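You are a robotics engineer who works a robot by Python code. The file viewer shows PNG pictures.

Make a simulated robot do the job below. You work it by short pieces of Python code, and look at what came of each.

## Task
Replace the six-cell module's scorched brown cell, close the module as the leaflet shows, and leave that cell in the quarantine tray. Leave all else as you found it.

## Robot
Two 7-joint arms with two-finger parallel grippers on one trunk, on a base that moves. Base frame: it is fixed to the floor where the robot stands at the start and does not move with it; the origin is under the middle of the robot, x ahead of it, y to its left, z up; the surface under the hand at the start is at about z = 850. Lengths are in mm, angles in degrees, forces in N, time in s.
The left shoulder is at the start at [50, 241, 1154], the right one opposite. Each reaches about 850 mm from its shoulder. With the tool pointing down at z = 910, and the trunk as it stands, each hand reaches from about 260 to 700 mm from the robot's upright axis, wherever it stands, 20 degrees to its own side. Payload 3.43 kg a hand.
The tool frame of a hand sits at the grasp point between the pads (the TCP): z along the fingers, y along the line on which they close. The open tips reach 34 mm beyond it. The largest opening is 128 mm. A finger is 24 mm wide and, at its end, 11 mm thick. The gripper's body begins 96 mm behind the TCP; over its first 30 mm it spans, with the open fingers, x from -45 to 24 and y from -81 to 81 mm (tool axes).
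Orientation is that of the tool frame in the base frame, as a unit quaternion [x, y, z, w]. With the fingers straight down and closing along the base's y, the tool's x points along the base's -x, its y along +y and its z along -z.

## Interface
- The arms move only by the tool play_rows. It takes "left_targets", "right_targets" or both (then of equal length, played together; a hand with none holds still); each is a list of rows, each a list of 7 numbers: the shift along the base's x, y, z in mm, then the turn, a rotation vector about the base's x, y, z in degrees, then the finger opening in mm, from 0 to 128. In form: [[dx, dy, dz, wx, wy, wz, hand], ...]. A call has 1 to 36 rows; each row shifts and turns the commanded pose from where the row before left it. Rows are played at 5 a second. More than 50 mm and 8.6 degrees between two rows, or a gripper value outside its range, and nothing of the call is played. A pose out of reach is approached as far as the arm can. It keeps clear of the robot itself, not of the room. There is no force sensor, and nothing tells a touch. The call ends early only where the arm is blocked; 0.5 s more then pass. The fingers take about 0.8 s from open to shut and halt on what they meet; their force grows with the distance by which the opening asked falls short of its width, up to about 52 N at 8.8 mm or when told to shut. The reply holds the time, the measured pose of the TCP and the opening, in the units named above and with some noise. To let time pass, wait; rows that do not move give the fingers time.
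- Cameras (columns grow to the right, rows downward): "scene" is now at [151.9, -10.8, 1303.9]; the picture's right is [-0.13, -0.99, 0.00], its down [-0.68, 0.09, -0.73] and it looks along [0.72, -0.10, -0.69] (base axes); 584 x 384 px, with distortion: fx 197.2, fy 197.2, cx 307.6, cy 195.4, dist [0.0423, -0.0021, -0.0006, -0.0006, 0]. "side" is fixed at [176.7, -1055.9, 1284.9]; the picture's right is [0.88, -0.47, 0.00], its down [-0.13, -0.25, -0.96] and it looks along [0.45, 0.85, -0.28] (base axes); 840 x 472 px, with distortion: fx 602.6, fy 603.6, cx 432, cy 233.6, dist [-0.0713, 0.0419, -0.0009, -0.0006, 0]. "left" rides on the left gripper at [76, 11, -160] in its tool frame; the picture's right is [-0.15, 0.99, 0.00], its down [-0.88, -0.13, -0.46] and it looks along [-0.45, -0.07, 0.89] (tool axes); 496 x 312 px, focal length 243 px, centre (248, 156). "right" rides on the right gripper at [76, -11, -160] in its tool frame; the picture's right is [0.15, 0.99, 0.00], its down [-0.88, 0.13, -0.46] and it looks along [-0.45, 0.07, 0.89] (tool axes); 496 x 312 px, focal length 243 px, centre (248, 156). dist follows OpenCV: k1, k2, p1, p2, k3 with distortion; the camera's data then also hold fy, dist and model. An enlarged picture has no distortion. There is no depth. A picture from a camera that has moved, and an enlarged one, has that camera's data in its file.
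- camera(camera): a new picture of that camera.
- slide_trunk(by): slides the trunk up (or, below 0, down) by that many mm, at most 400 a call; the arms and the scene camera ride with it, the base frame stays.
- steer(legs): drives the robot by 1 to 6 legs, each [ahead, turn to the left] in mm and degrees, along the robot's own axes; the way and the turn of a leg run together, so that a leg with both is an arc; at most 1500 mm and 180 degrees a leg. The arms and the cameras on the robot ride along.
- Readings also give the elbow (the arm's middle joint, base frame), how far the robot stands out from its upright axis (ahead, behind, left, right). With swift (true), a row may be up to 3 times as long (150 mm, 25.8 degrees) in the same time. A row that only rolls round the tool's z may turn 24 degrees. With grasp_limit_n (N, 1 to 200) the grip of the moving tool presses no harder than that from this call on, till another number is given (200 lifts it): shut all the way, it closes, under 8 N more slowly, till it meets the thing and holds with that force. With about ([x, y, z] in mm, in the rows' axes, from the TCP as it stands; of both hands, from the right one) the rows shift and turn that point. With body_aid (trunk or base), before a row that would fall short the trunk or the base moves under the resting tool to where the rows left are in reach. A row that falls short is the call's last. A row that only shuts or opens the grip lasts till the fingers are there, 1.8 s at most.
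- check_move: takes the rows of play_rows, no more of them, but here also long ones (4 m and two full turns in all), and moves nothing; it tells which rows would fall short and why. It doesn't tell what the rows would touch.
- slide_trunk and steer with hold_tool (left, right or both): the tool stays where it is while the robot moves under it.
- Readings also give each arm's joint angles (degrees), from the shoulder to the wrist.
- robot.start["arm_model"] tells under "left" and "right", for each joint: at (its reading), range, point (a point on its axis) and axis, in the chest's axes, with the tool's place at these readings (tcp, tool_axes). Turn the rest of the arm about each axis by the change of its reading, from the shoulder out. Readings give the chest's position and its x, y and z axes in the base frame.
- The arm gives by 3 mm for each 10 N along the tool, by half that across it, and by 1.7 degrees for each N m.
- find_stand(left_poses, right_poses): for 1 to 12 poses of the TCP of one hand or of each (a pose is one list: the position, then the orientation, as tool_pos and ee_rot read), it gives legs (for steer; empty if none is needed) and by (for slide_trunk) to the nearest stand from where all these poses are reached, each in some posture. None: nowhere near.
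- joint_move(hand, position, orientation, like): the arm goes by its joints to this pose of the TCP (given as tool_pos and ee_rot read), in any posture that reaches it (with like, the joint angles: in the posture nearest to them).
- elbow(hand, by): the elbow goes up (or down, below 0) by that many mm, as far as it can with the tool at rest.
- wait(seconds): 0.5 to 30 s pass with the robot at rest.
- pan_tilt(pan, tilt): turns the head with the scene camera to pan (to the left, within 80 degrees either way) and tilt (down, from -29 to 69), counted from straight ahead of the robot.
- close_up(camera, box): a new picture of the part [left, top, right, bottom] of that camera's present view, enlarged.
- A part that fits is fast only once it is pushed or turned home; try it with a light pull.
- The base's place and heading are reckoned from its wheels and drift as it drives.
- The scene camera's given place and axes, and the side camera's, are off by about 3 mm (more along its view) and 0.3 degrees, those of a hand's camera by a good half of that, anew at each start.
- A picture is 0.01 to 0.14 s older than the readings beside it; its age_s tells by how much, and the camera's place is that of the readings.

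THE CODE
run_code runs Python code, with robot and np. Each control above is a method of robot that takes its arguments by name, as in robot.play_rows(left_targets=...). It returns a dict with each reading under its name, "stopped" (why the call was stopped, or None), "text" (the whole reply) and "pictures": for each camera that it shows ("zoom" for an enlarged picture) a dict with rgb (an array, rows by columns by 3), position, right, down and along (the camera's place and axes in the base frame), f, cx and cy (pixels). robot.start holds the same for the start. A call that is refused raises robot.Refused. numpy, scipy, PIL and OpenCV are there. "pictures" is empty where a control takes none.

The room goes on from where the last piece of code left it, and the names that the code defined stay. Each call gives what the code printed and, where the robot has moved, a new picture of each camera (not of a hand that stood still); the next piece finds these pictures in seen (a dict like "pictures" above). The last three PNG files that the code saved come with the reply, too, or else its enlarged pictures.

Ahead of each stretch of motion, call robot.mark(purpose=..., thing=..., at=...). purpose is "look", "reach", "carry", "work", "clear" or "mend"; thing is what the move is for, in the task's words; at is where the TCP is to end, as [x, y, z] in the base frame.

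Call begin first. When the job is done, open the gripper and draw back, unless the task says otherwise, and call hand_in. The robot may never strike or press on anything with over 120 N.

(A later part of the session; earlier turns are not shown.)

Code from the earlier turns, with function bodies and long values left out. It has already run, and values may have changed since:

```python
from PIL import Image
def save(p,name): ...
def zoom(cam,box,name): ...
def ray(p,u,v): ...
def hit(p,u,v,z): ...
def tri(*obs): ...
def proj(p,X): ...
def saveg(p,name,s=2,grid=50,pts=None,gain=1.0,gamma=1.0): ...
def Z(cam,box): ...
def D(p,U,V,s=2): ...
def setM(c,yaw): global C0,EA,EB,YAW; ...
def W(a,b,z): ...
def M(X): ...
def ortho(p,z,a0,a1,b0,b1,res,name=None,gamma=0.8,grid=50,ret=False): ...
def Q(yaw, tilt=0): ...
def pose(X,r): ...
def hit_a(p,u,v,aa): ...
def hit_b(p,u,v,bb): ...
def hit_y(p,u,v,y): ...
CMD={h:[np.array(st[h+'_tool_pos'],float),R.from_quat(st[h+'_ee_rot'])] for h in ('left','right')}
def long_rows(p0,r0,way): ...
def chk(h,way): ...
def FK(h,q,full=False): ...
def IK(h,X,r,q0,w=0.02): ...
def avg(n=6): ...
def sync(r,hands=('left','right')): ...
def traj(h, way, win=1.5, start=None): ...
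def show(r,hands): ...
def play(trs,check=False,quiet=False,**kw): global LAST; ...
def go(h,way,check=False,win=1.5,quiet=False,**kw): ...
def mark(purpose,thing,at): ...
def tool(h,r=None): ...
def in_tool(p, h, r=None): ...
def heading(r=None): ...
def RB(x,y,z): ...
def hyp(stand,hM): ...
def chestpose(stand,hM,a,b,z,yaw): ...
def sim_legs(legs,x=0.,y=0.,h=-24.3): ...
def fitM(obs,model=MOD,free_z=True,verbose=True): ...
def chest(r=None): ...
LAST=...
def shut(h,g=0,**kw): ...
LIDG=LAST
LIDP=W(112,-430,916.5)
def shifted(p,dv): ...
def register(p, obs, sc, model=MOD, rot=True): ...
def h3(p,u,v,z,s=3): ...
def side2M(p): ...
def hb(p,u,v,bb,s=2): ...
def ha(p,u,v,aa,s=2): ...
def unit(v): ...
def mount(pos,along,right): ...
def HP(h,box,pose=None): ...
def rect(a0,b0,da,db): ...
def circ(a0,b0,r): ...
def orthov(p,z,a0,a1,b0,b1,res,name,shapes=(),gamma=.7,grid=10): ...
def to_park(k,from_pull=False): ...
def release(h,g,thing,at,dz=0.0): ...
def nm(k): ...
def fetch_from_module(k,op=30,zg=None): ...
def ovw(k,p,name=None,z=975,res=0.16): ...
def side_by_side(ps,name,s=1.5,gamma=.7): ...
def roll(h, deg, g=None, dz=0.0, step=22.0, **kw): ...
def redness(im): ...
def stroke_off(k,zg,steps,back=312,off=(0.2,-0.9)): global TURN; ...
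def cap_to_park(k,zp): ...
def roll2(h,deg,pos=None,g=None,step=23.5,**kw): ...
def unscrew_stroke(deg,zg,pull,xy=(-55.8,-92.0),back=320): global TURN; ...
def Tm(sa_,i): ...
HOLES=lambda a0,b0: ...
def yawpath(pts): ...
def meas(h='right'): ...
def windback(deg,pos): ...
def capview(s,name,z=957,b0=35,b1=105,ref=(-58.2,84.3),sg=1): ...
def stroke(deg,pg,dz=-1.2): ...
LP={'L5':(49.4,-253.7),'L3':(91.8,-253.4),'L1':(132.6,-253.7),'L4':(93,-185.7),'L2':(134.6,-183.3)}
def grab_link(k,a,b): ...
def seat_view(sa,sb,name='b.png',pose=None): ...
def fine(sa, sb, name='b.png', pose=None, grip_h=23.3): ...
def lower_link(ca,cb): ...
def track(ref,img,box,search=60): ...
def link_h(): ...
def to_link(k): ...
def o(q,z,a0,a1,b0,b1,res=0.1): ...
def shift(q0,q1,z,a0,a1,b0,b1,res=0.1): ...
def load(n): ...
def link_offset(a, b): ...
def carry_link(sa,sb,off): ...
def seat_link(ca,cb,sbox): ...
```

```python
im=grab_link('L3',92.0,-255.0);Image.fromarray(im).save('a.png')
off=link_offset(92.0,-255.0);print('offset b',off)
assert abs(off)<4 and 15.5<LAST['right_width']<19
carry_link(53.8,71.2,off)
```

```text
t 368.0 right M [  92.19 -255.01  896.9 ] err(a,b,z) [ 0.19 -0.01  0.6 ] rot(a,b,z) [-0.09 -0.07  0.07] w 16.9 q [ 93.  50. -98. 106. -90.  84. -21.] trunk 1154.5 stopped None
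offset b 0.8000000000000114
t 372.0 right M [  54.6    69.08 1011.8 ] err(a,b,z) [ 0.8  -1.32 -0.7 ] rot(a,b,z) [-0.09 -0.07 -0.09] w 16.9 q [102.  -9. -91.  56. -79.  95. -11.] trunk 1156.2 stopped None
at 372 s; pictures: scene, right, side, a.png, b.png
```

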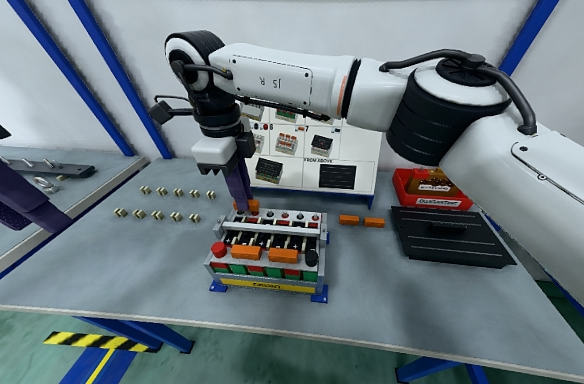

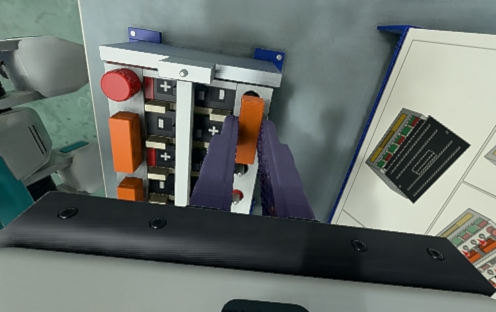

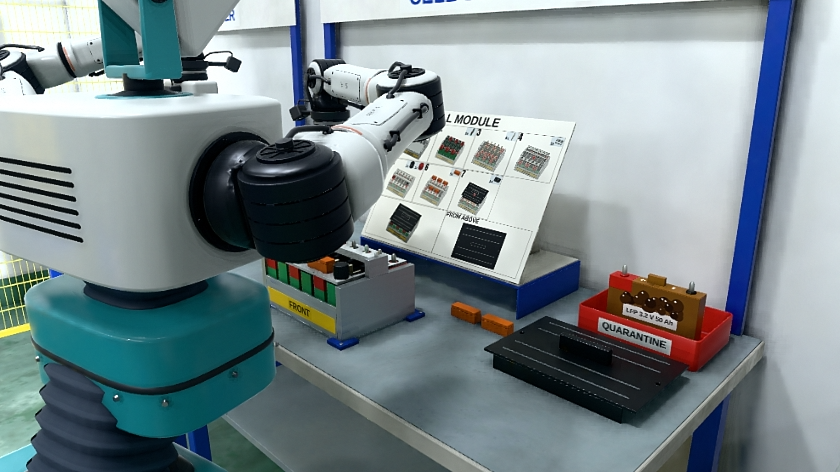

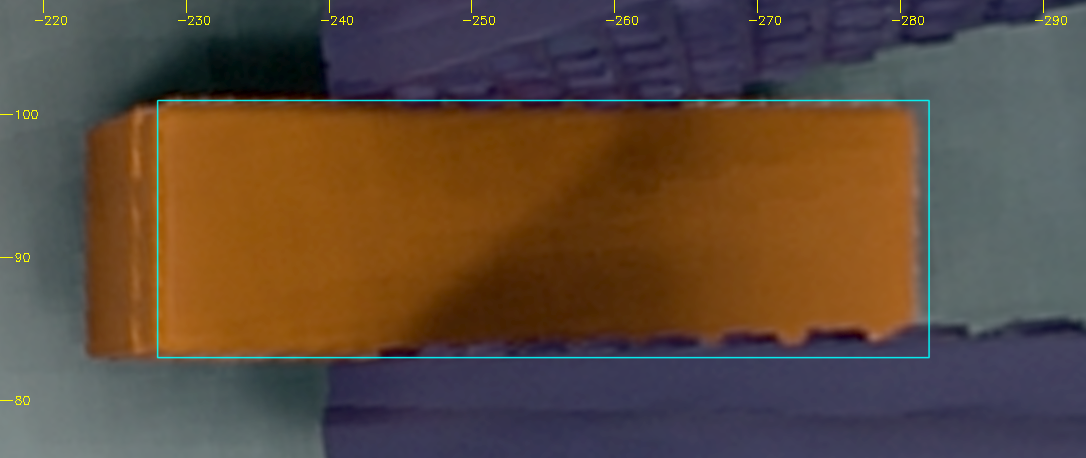

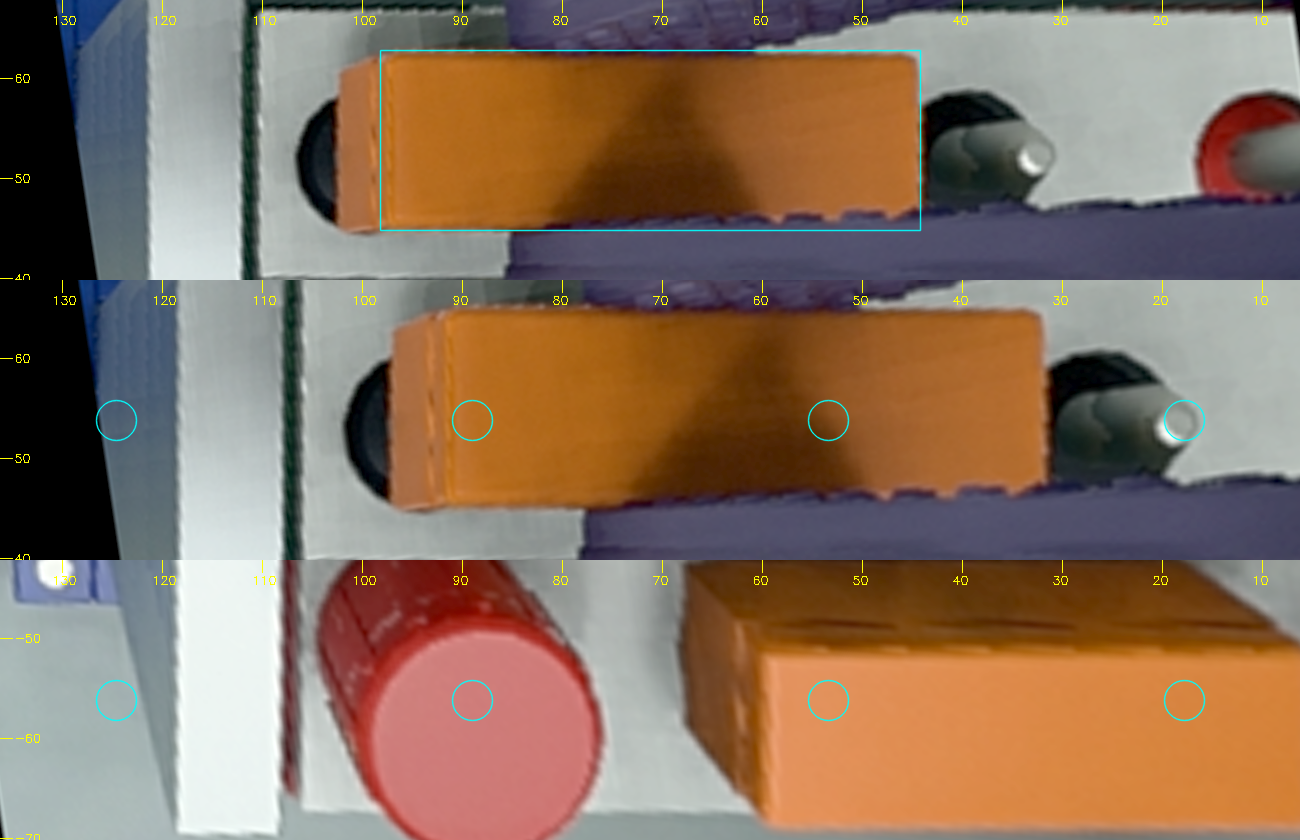

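```python
seat_link(53.6,70.5,[215,185,285,232])
```

```text
at 1004: [  55.    70.6 1005.2]
t 373.9 right M [ 54.57  70.75 997.7 ] err(a,b,z) [0.97 0.25 5.7 ] rot(a,b,z) [-0.02 -0.16  0.07] w 16.9 q [101.  -9. -92.  57. -80.  93. -11.] trunk 1156.5 stopped None
t 374.8 right M [ 54.57  70.75 997.7 ] err(a,b,z) [ 0.97  0.25 -1.5 ] rot(a,b,z) [-0.02 -0.16  0.07] w 16.9 q [101.  -9. -91.  57. -79.  93. -10.] trunk 1156.1 stopped None
pull to 999.2 moved 0.0 hand view shift px (array([-0.03, -0.06]), np.float32(0.9994152))
at 375 s; pictures: scene, right, side, a.png
```

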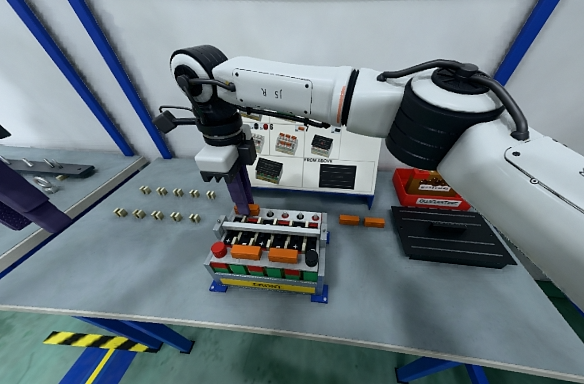

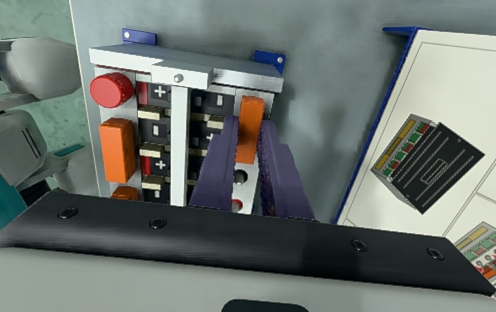

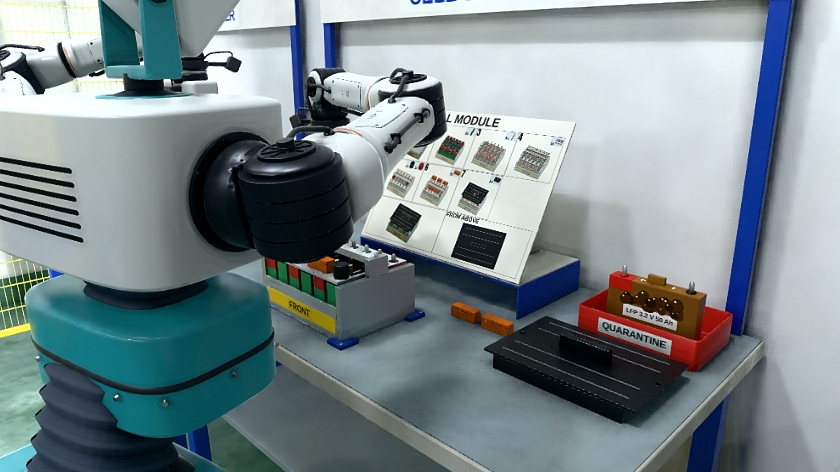

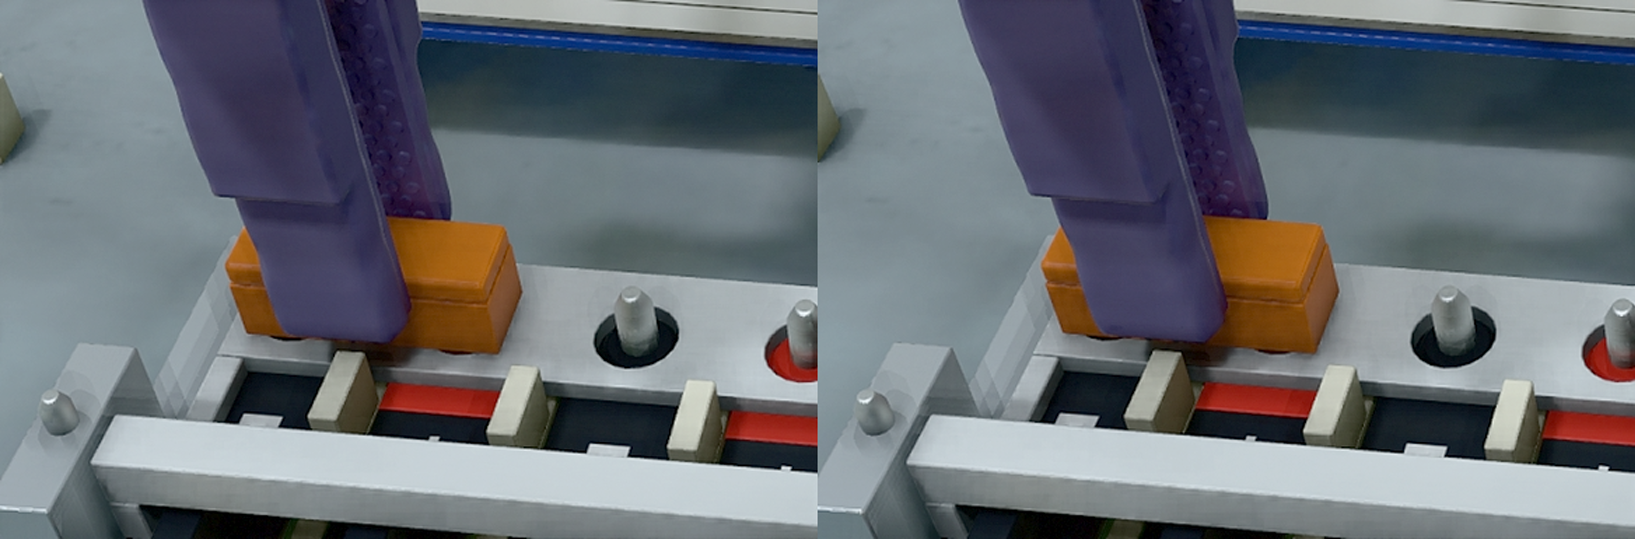

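```python
to_link('L2')
```

```text
t 378.6 right M [ 134.51 -186.76  920.1 ] err(a,b,z) [-0.39 -1.66  0.1 ] rot(a,b,z) [-0.09 -0.07  0.07] w 30.0 q [ 95.  36. -97.  90. -86.  86. -23.] trunk 1155.8 stopped None
at 379 s; pictures: scene, right, side, a.png
```

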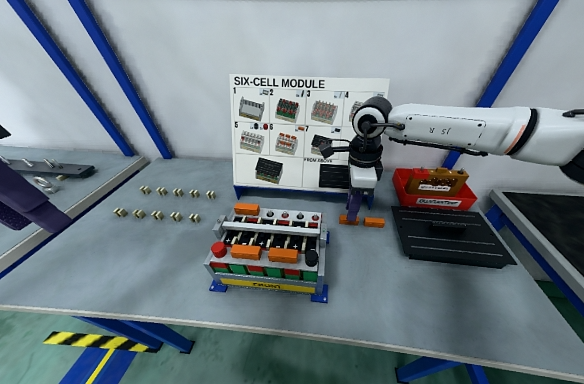

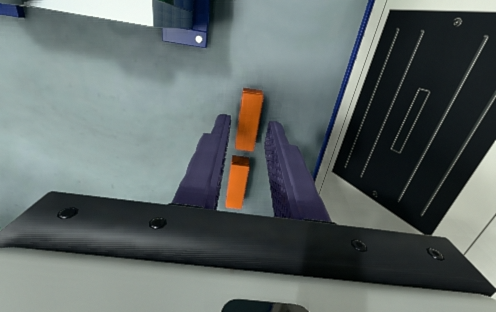

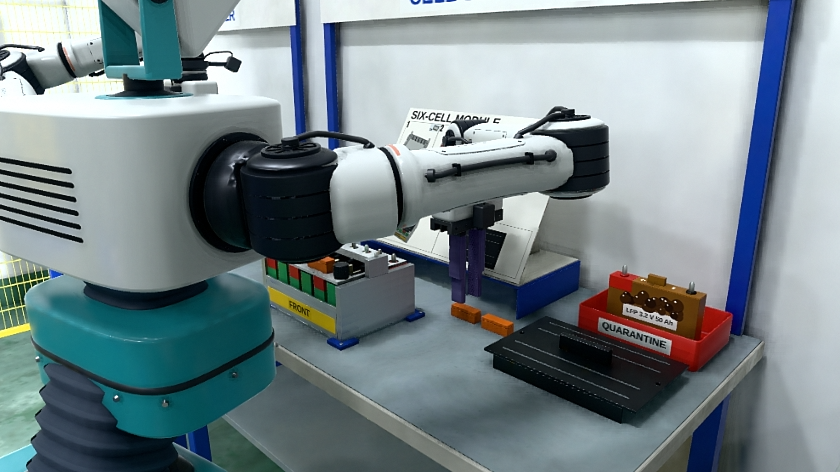

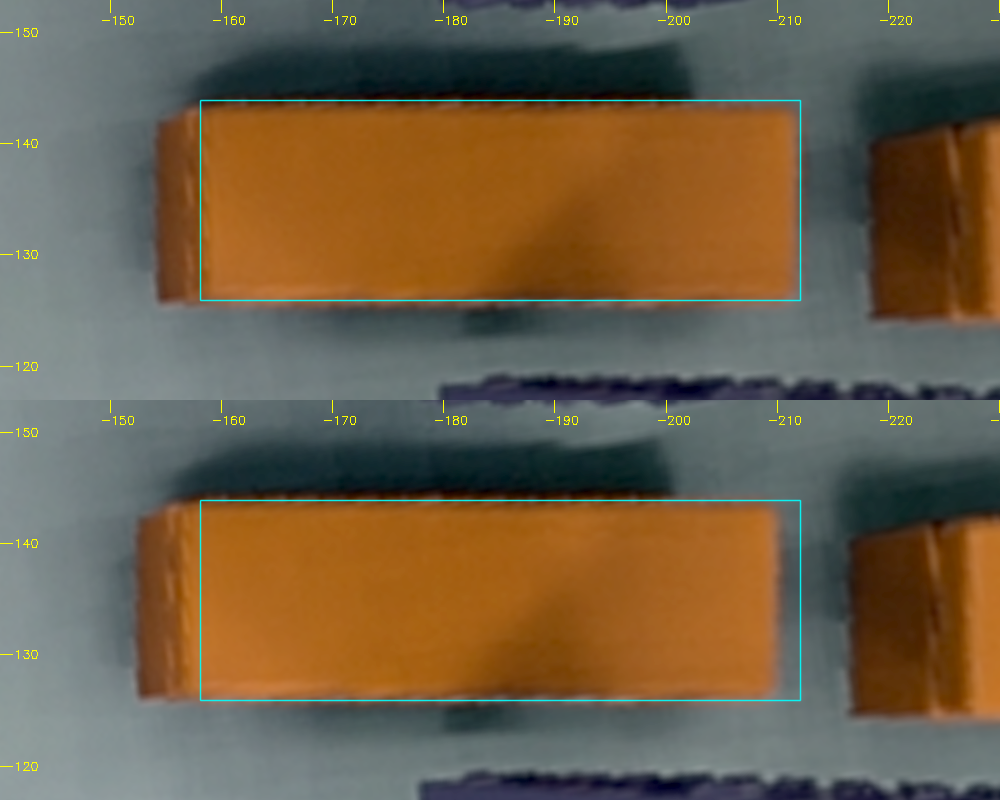

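```python
im=grab_link('L2',134.7,-184.4);Image.fromarray(im).save('a.png')
off=link_offset(134.7,-184.4);print('offset b',off)
assert abs(off)<4 and 15.5<LAST['right_width']<19
carry_link(53.9,-0.1,off)
```

```text
t 380.5 right M [ 134.57 -186.57  895.5 ] err(a,b,z) [-0.13 -2.17 -0.8 ] rot(a,b,z) [-0.18 -0.14  0.07] w 16.9 q [ 92.  36. -98.  90. -88.  84. -23.] trunk 1155.8 stopped None
offset b 1.049999999999983
t 383.8 right M [  53.08   -2.17 1012.9 ] err(a,b,z) [-0.82 -1.02  0.4 ] rot(a,b,z) [-0.02 -0.16  0.07] w 16.9 q [103.   6. -91.  76. -78.  94.  -6.] trunk 1156.1 stopped None
at 384 s; pictures: scene, right, side, a.png, b.png
```

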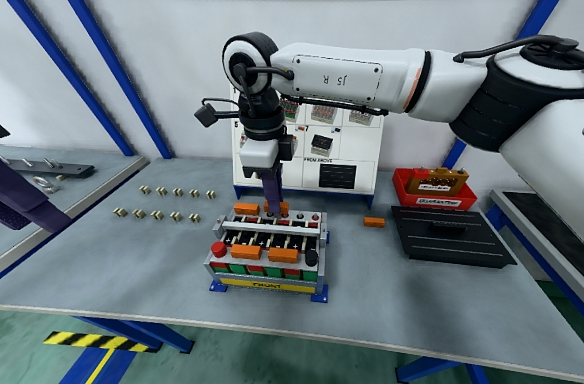

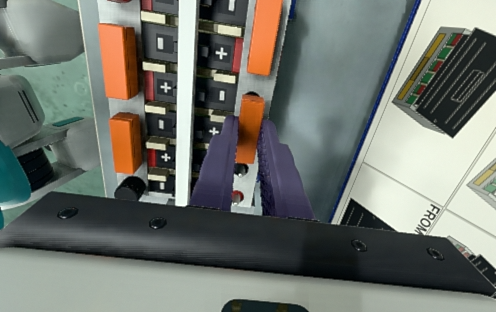

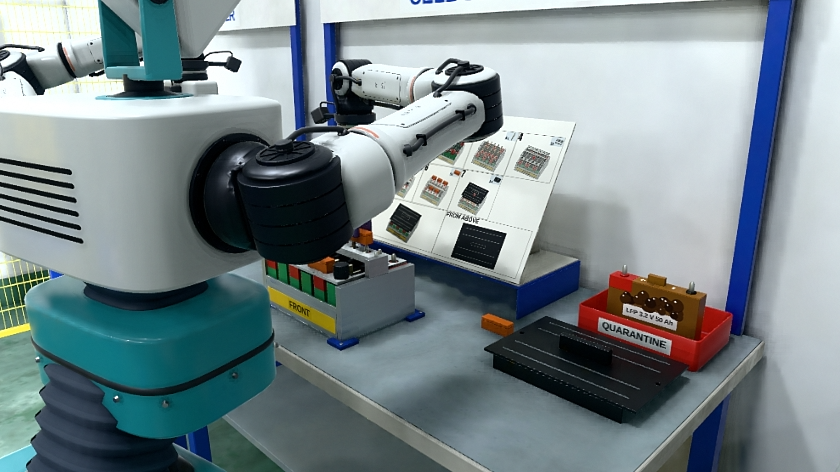

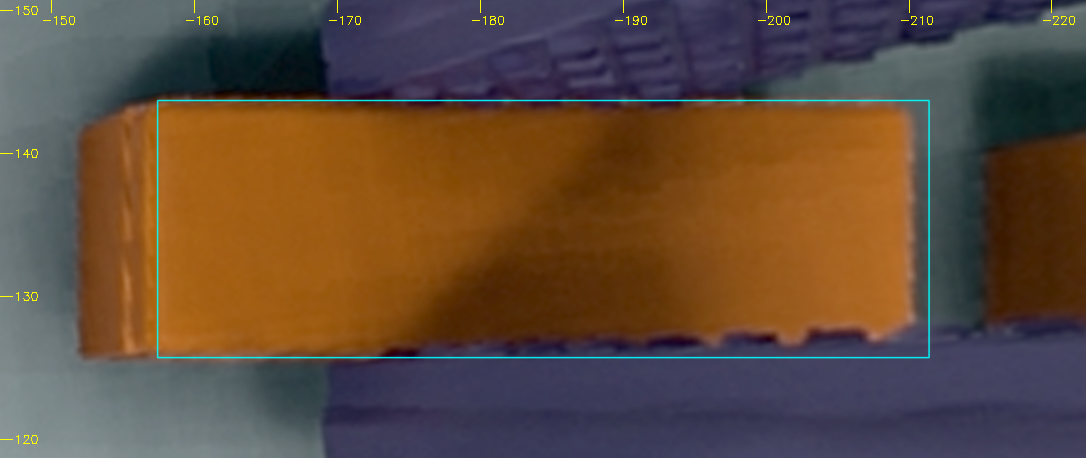

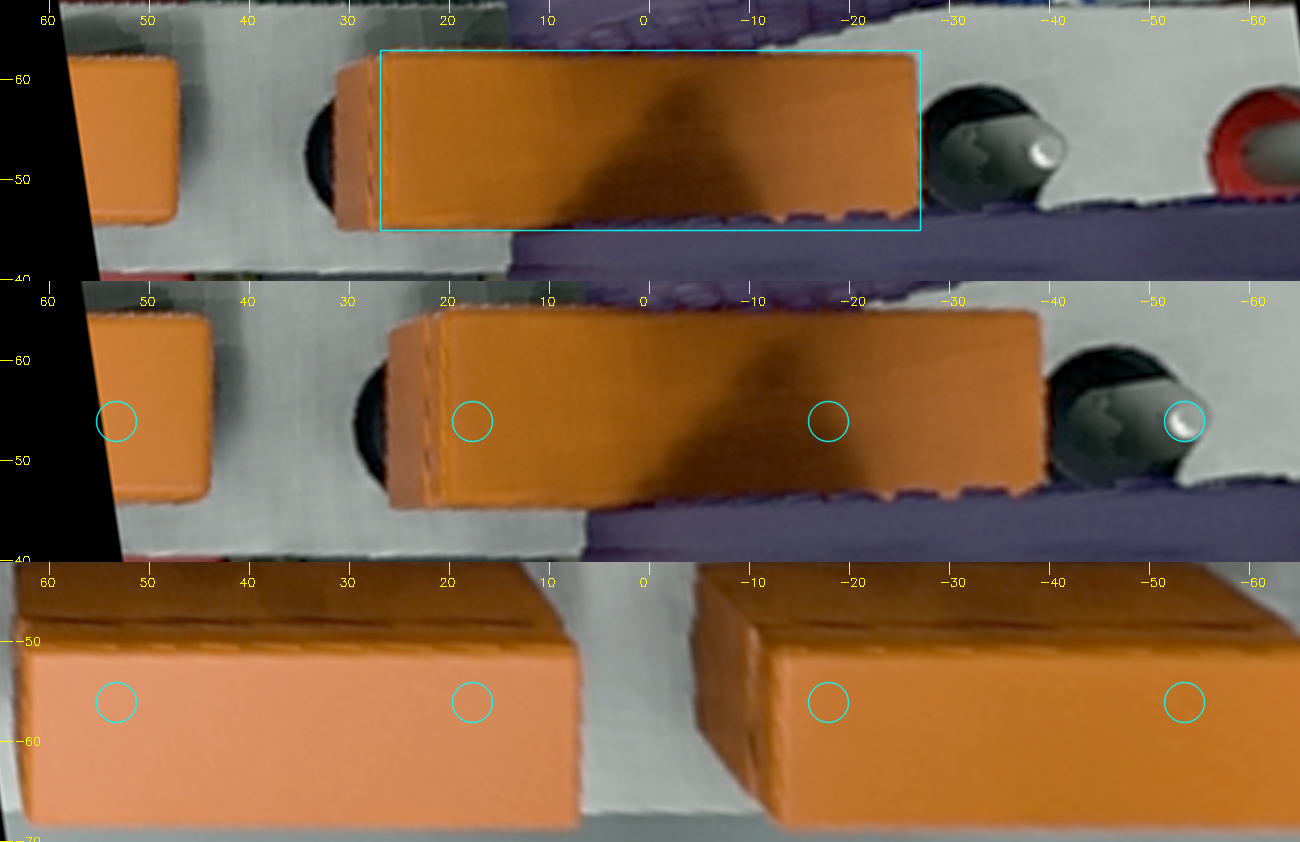

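```python
seat_link(53.9,-1.3,[245,187,315,234])
```

```text
at 1004: [  53.4   -3.8 1004.8]
t 385.7 right M [ 53.94  -2.11 997.8 ] err(a,b,z) [ 0.04 -0.81  5.8 ] rot(a,b,z) [-0.05 -0.32 -0.09] w 16.9 q [102.   6. -92.  77. -79.  92.  -6.] trunk 1156.3 stopped None
t 386.7 right M [ 54.06  -2.04 997.8 ] err(a,b,z) [ 0.16 -0.74 -1.4 ] rot(a,b,z) [-0.02 -0.16  0.07] w 16.9 q [102.   6. -92.  77. -79.  92.  -6.] trunk 1155.9 stopped None
pull to 999.2 moved 0.0 hand view shift px (array([0.08, 0.92]), np.float32(0.99597627))
at 387 s; pictures: scene, right, side, a.png
```

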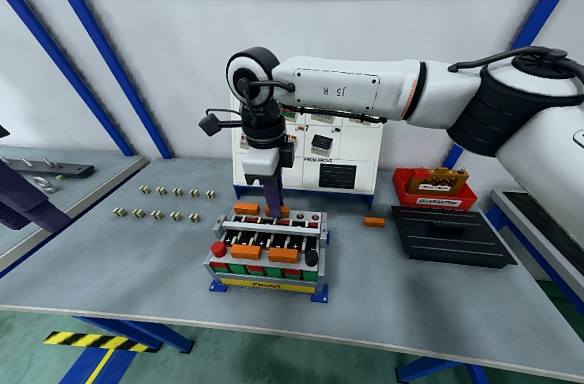

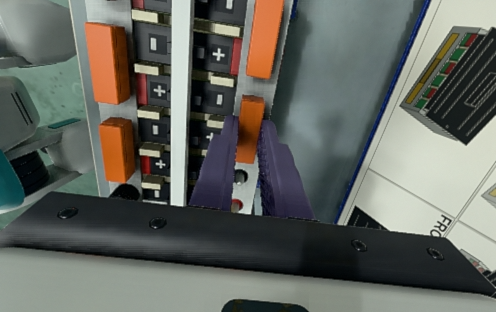

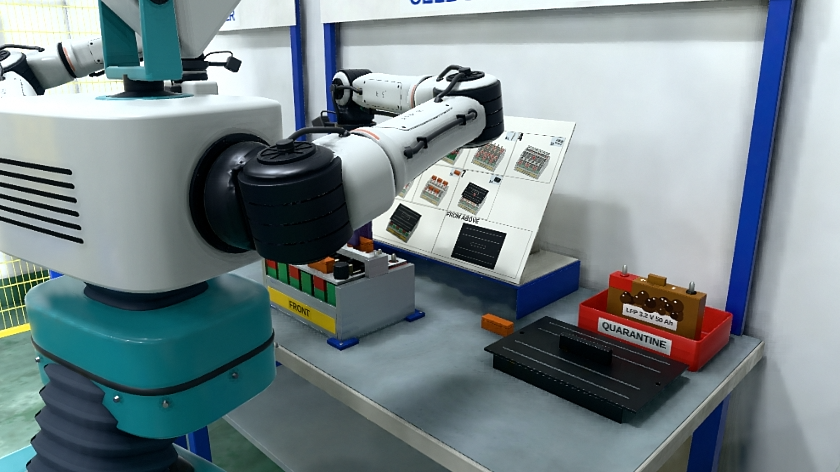

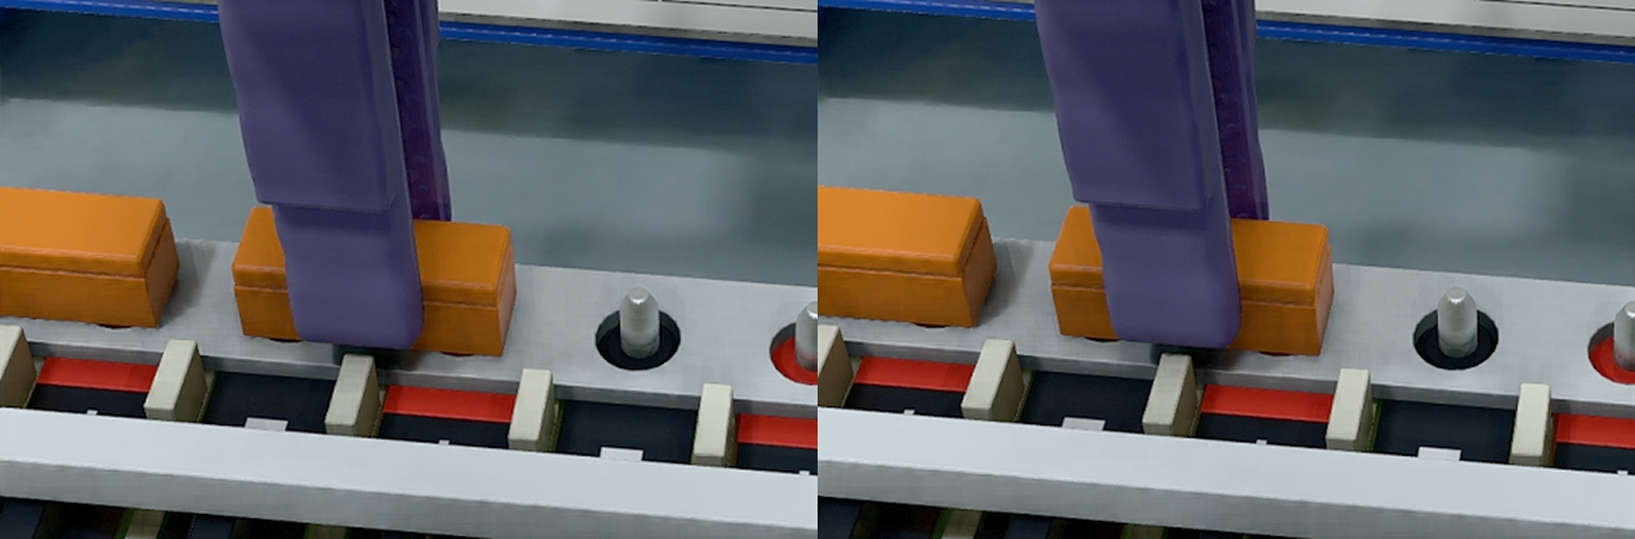

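```python
LP['L1']=(133,-254.6)
to_link('L1')
```

```text
t 392.1 right M [ 132.73 -256.79  921.  ] err(a,b,z) [-0.27 -2.19  1.  ] rot(a,b,z) [-0.02 -0.16  0.07] w 30.0 q [ 95.  47. -96.  96. -87.  87. -28.] trunk 1156.0 stopped None
at 392 s; pictures: scene, right, side, a.png
```

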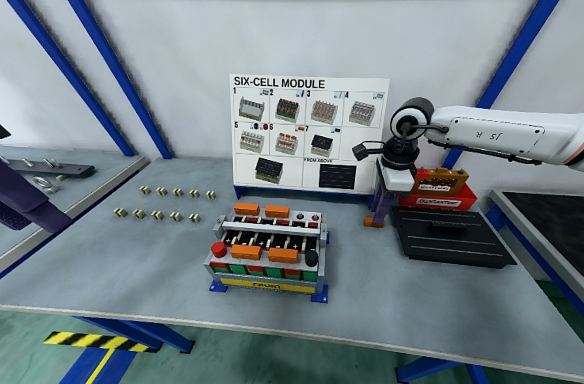

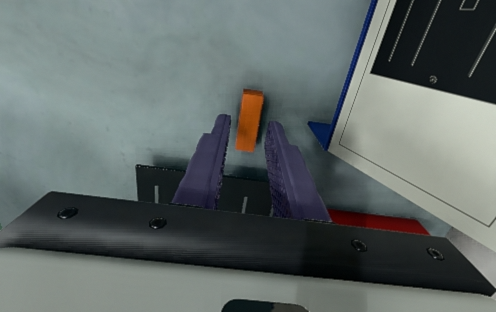

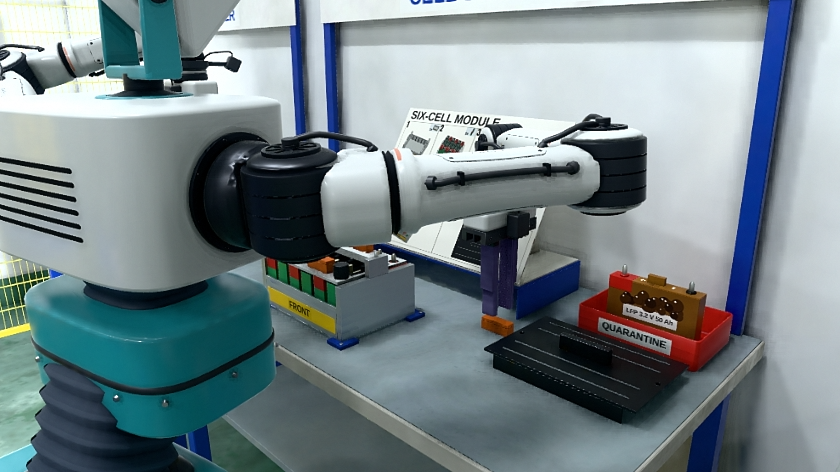

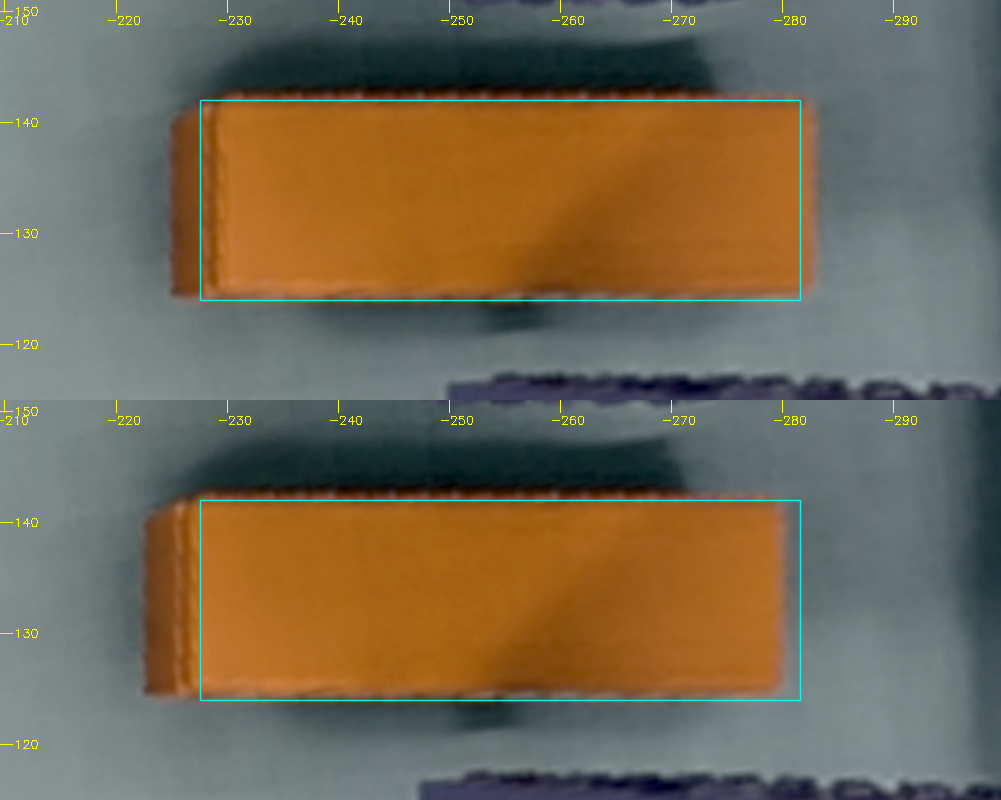

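```python
im=grab_link('L1',133.2,-254.4);Image.fromarray(im).save('a.png')
off=link_offset(133.2,-254.4);print('offset b',off)
assert abs(off)<4 and 15.5<LAST['right_width']<19
carry_link(54.0,-71.4,off)
p1=HP('right',[190,0,330,200])
i1=orthov(p1,CMD['right'][0][2]-23.3,40,68,-110,20,0.1,None,[rect(54,-71.4,9,27)])
i2=orthov(p1,974.3,40,68,-110,20,0.1,None,[rect(54,-0.2,9,27)])
i3=orthov(p1,953.5,40,68,-110,20,0.1,None,[circ(54,-71.4+17.8,8.2)])
Image.fromarray(np.vstack([i1,i2,i3])).save('b.png')
s=Z('side',[345,225,420,285]);saveg(s,'c.png',s=1.3,gamma=.7)
```

```text
t 393.9 right M [ 132.08 -254.73  897.2 ] err(a,b,z) [-1.12 -0.33  0.9 ] rot(a,b,z) [ 0.05 -0.25  0.07] w 17.1 q [ 92.  47. -97.  96. -89.  84. -28.] trunk 1156.0 stopped None
offset b 0.29999999999998295
t 397.4 right M [  53.88  -72.65 1012.7 ] err(a,b,z) [-0.12 -0.95  0.2 ] rot(a,b,z) [ 0.05 -0.25  0.07] w 17.1 q [104.  19. -92.  91. -76.  93.  -5.] trunk 1154.5 stopped None
at 397 s; pictures: scene, right, side, a.png, b.png, c.png
```

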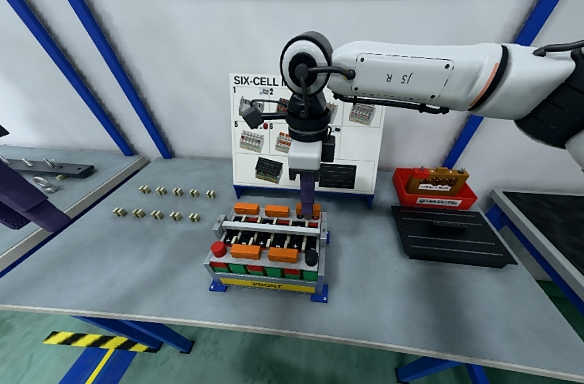

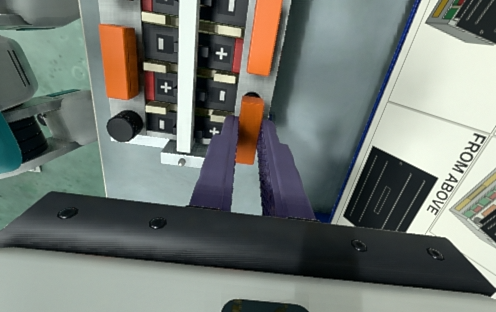

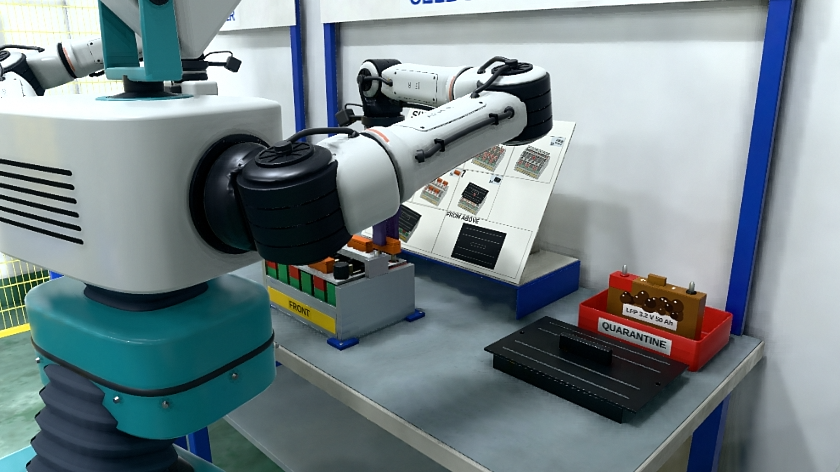

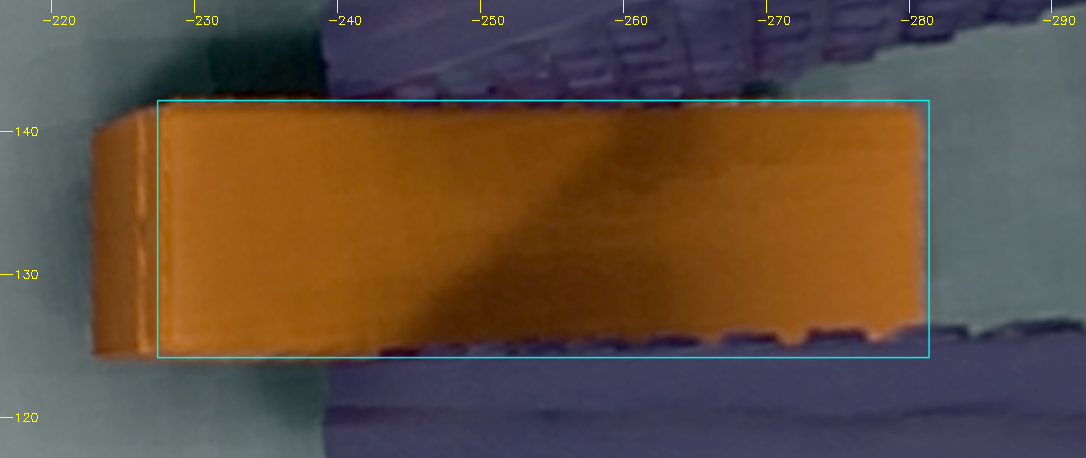

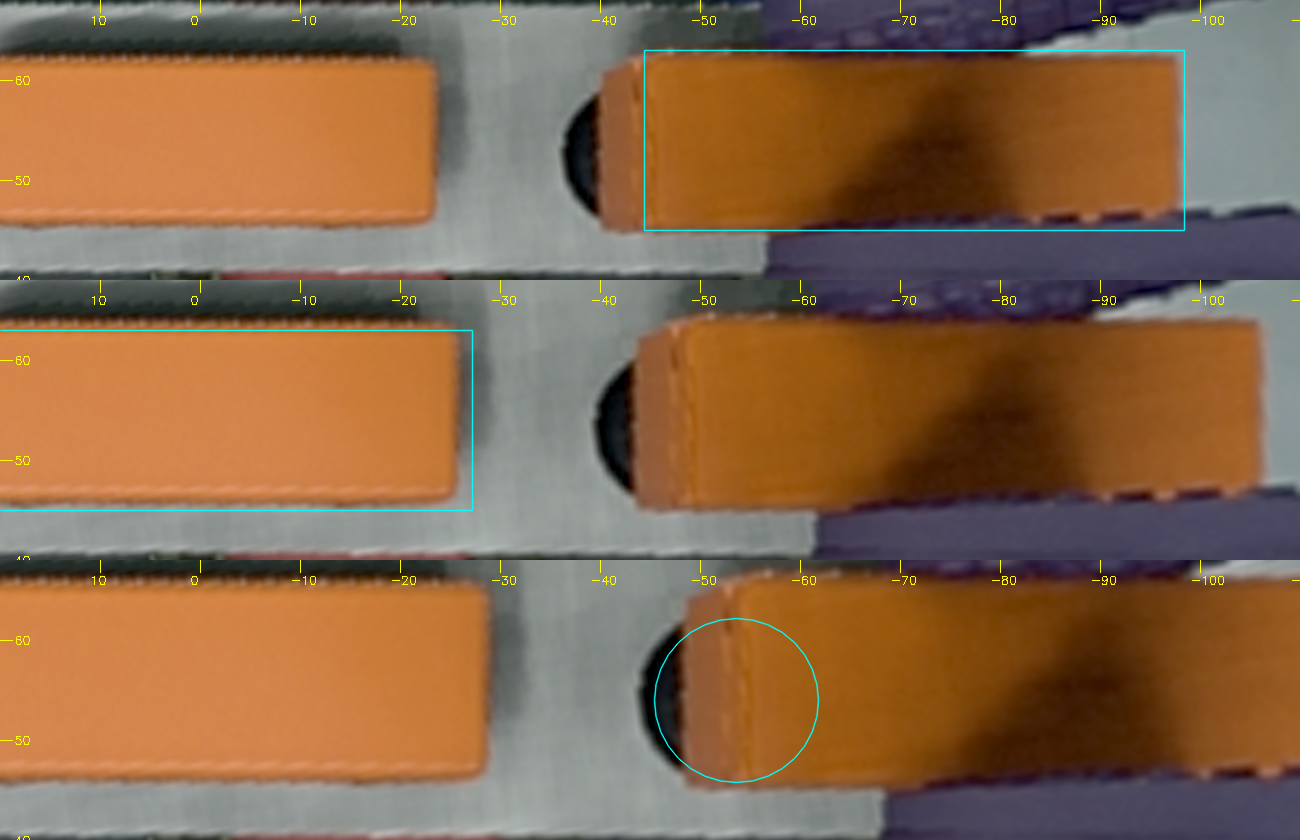

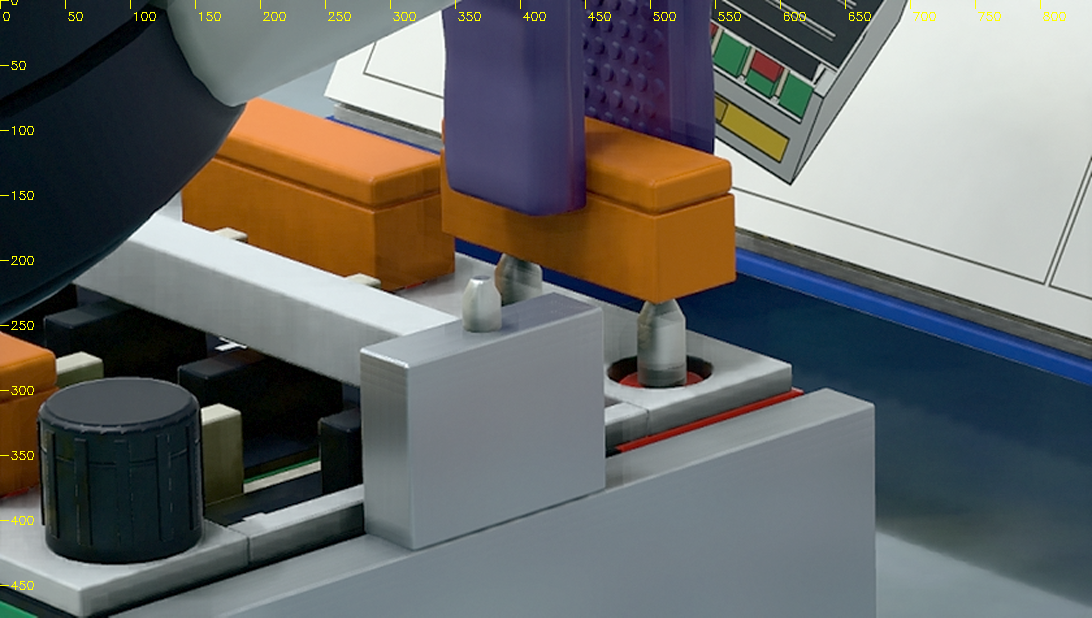

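```python
go('right',[(W(54.5,-70.9,1010.5),None,None,3)],win=0,quiet=True)
seat_link(54.5,-70.9,[272,190,342,237])
s=Z('side',[345,225,420,285]);saveg(s,'c.png',s=1.3,gamma=.7)
```

```text
at 1004: [  53.1  -72.6 1004.3]
t 399.9 right M [ 54.42 -72.91 998.4 ] err(a,b,z) [-0.08 -2.01  6.4 ] rot(a,b,z) [-0.05 -0.32 -0.09] w 17.1 q [103.  19. -92.  91. -78.  92.  -5.] trunk 1153.8 stopped None
t 400.8 right M [ 54.55 -72.85 998.4 ] err(a,b,z) [ 0.05 -1.95 -0.8 ] rot(a,b,z) [-0.05 -0.32 -0.09] w 17.1 q [103.  19. -92.  91. -78.  92.  -5.] trunk 1154.7 stopped None
pull to 999.2 moved 0.0 hand view shift px (array([0.17, 1.11]), np.float32(0.9934122))
at 401 s; pictures: scene, right, side, a.png, c.png
```

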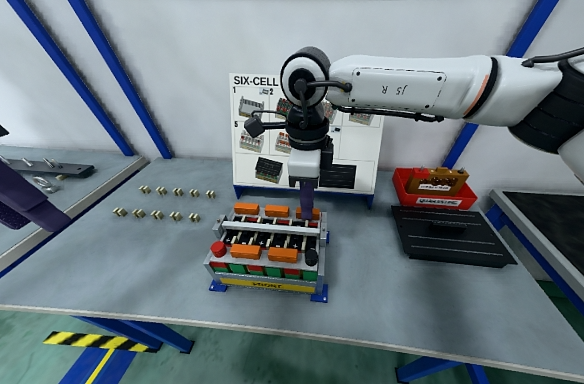

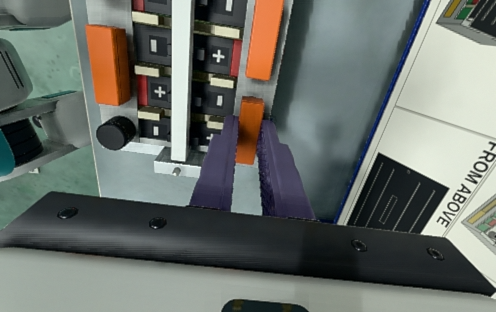

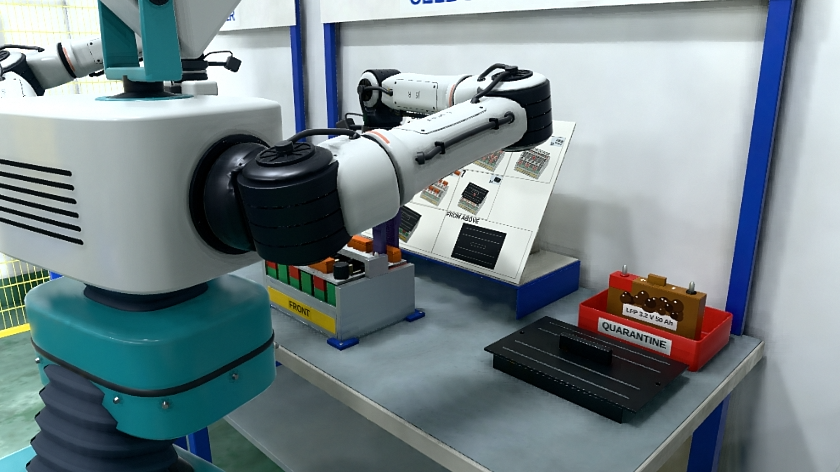

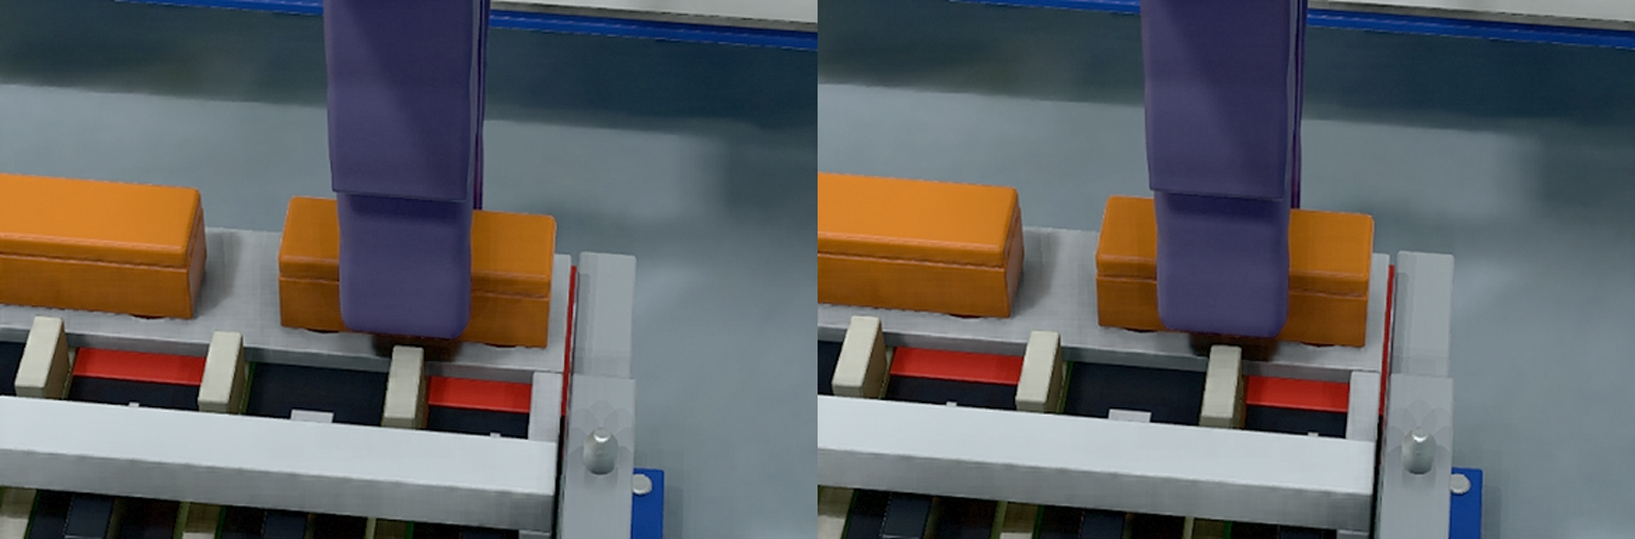

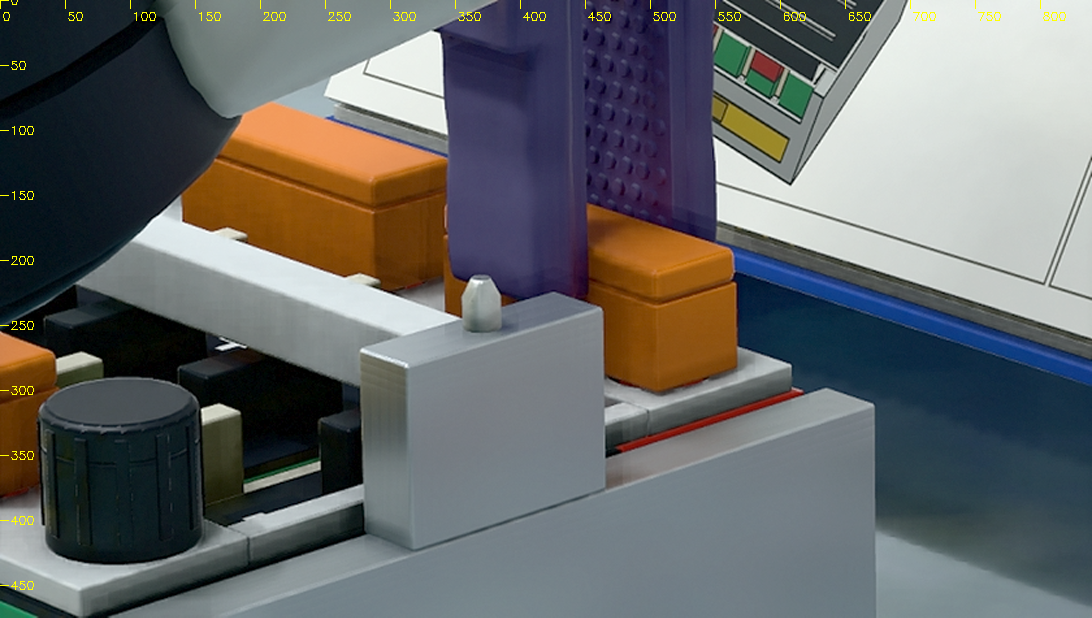

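```python
z0=meas()[0][2];sa=Z('side',[345,225,420,285])
go('right',[(W(54.5,-70.9,999.8),None,None,3)],win=0)
sb=Z('side',[345,225,420,285]);d,c=track(sa,sb,(480,180,580,305),20);print('link shift px',d,c)
print(LIDP,M(LIDP),LIDG)
if abs(d[1])<1.5:
    a,b,z=M(LIDP)
    release('right',32,'link',W(54.5,-70.9,1030),dz=-1.5)
    mark('reach','lid',LIDP)
    go('right',[(W(54.5,-70.9,1014),None,None,10),(W(58,-95,1037),None,None,25),(W(75,-190,1036),None,None,42),(W(a,b+15,995),None,None,45),(W(a,b,950),None,None,25)])
    p=HP('right',[60,0,440,215])
    orthov(p,z-18,a-60,a+60,b-70,b+130,0.18,'a.png',[rect(a,b,6,40)],gamma=.5)
    s=Z('scene',[195,190,335,305]);SALL=s;saveg(s,'b.png')
    s=Z('side',[470,260,740,440]);saveg(s,'c.png',s=1.4,gamma=.7)
```

```text
t 401.1 right M [ 54.55 -72.85 998.4 ] err(a,b,z) [ 0.05 -1.95 -1.4 ] rot(a,b,z) [-0.05 -0.32 -0.09] w 17.1 q [103.  19. -92.  91. -78.  92.  -5.] trunk 1154.8 stopped None
link shift px [ 0.03 -0.01] 0.99894047
[ 729.77 -491.64  916.5 ] [ 112.  -430.   916.5] {'stopped': None, 'text': "clock: 31.6\nleft_tool_pos: [321.0, 99.0, 1160.6]\nleft_ee_rot: [0.988, 0.154, 0.002, 0.001]\nleft_width: 7.4\nleft_joint angles: [136.8, 60.4, -102.1, 104.8, -59.6, 111.4, 35.9]\nleft_elbow: [54.1, 169.7, 1277.9]\nright_tool_pos: [499.7, -111.8, 1023.7]\nright_ee_rot: [0.598, 0.801, -0.001, -0.001]\nright_width: 11.3\nright_joint angles: [111.2, 6.4, -96.6, 86.4, -68.4, 87.3, 1.7]\nright_elbow: [578.8, -403.9, 1266.4]\nright joints allow a turn about the tool's z of: [200.0, -170.0]\ntrunk travel left (down, up): [-326.0, 75.0]\nrobot x, y, heading: [154.0, -354.9, 29.7]\nstands out: [488.0, 280.0, 568.0, 311.0]\nchest position: [156.2, -351.2, 1156.7]\nchest axes: [[0.8676, 0.4973, -0.0002], [-0.4973, 0.8676, -0.0004], [0.0, 0.0005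, 1.0]]\nhead pan, tilt: [-7.5, 43.3]", 'clock': 31.6, 'left_tool_pos': [321.0, 99.0, 1160.6], 'left_ee_rot': [0.988, 0.154, 0.002, 0.001], 'left_width': 7.4, 'left_joint angles': [136.8, 60.4, -102.1, 104.8, -59.6, 111.4, 35.9], 'left_elbow': [54.1, 169.7, 1277.9], 'right_tool_pos': [499.7, -111.8, 1023.7], 'right_ee_rot': [0.598, 0.801, -0.001, -0.001], 'right_width': 11.3, 'right_joint angles': [111.2, 6.4, -96.6, 86.4, -68.4, 87.3, 1.7], 'right_elbow': [578.8, -403.9, 1266.4], "right joints allow a turn about the tool's z of": [200.0, -170.0], 'trunk travel left (down, up)': [-326.0, 75.0], 'robot x, y, heading': [154.0, -354.9, 29.7], 'stands out': [488.0, 280.0, 568.0, 311.0], 'chest position': [156.2, -351.2, 1156.7], 'chest axes': [[0.8676, 0.4973, -0.0002], [-0.4973, 0.8676, -0.0004], [0.0, 0.0005, 1.0]], 'head pan, tilt': [-7.5, 43.3], 'pictures': {}}
t 405.1 right M [ 112.12 -432.18  949.9 ] err(a,b,z) [ 0.12 -2.18 -0.1 ] rot(a,b,z) [0.   0.   0.07] w 32.1 q [ 97.  74. -93. 102. -87.  93. -48.] trunk 1157.8 stopped None
at 405 s; pictures: scene, right, side, a.png, b.png, c.png
```

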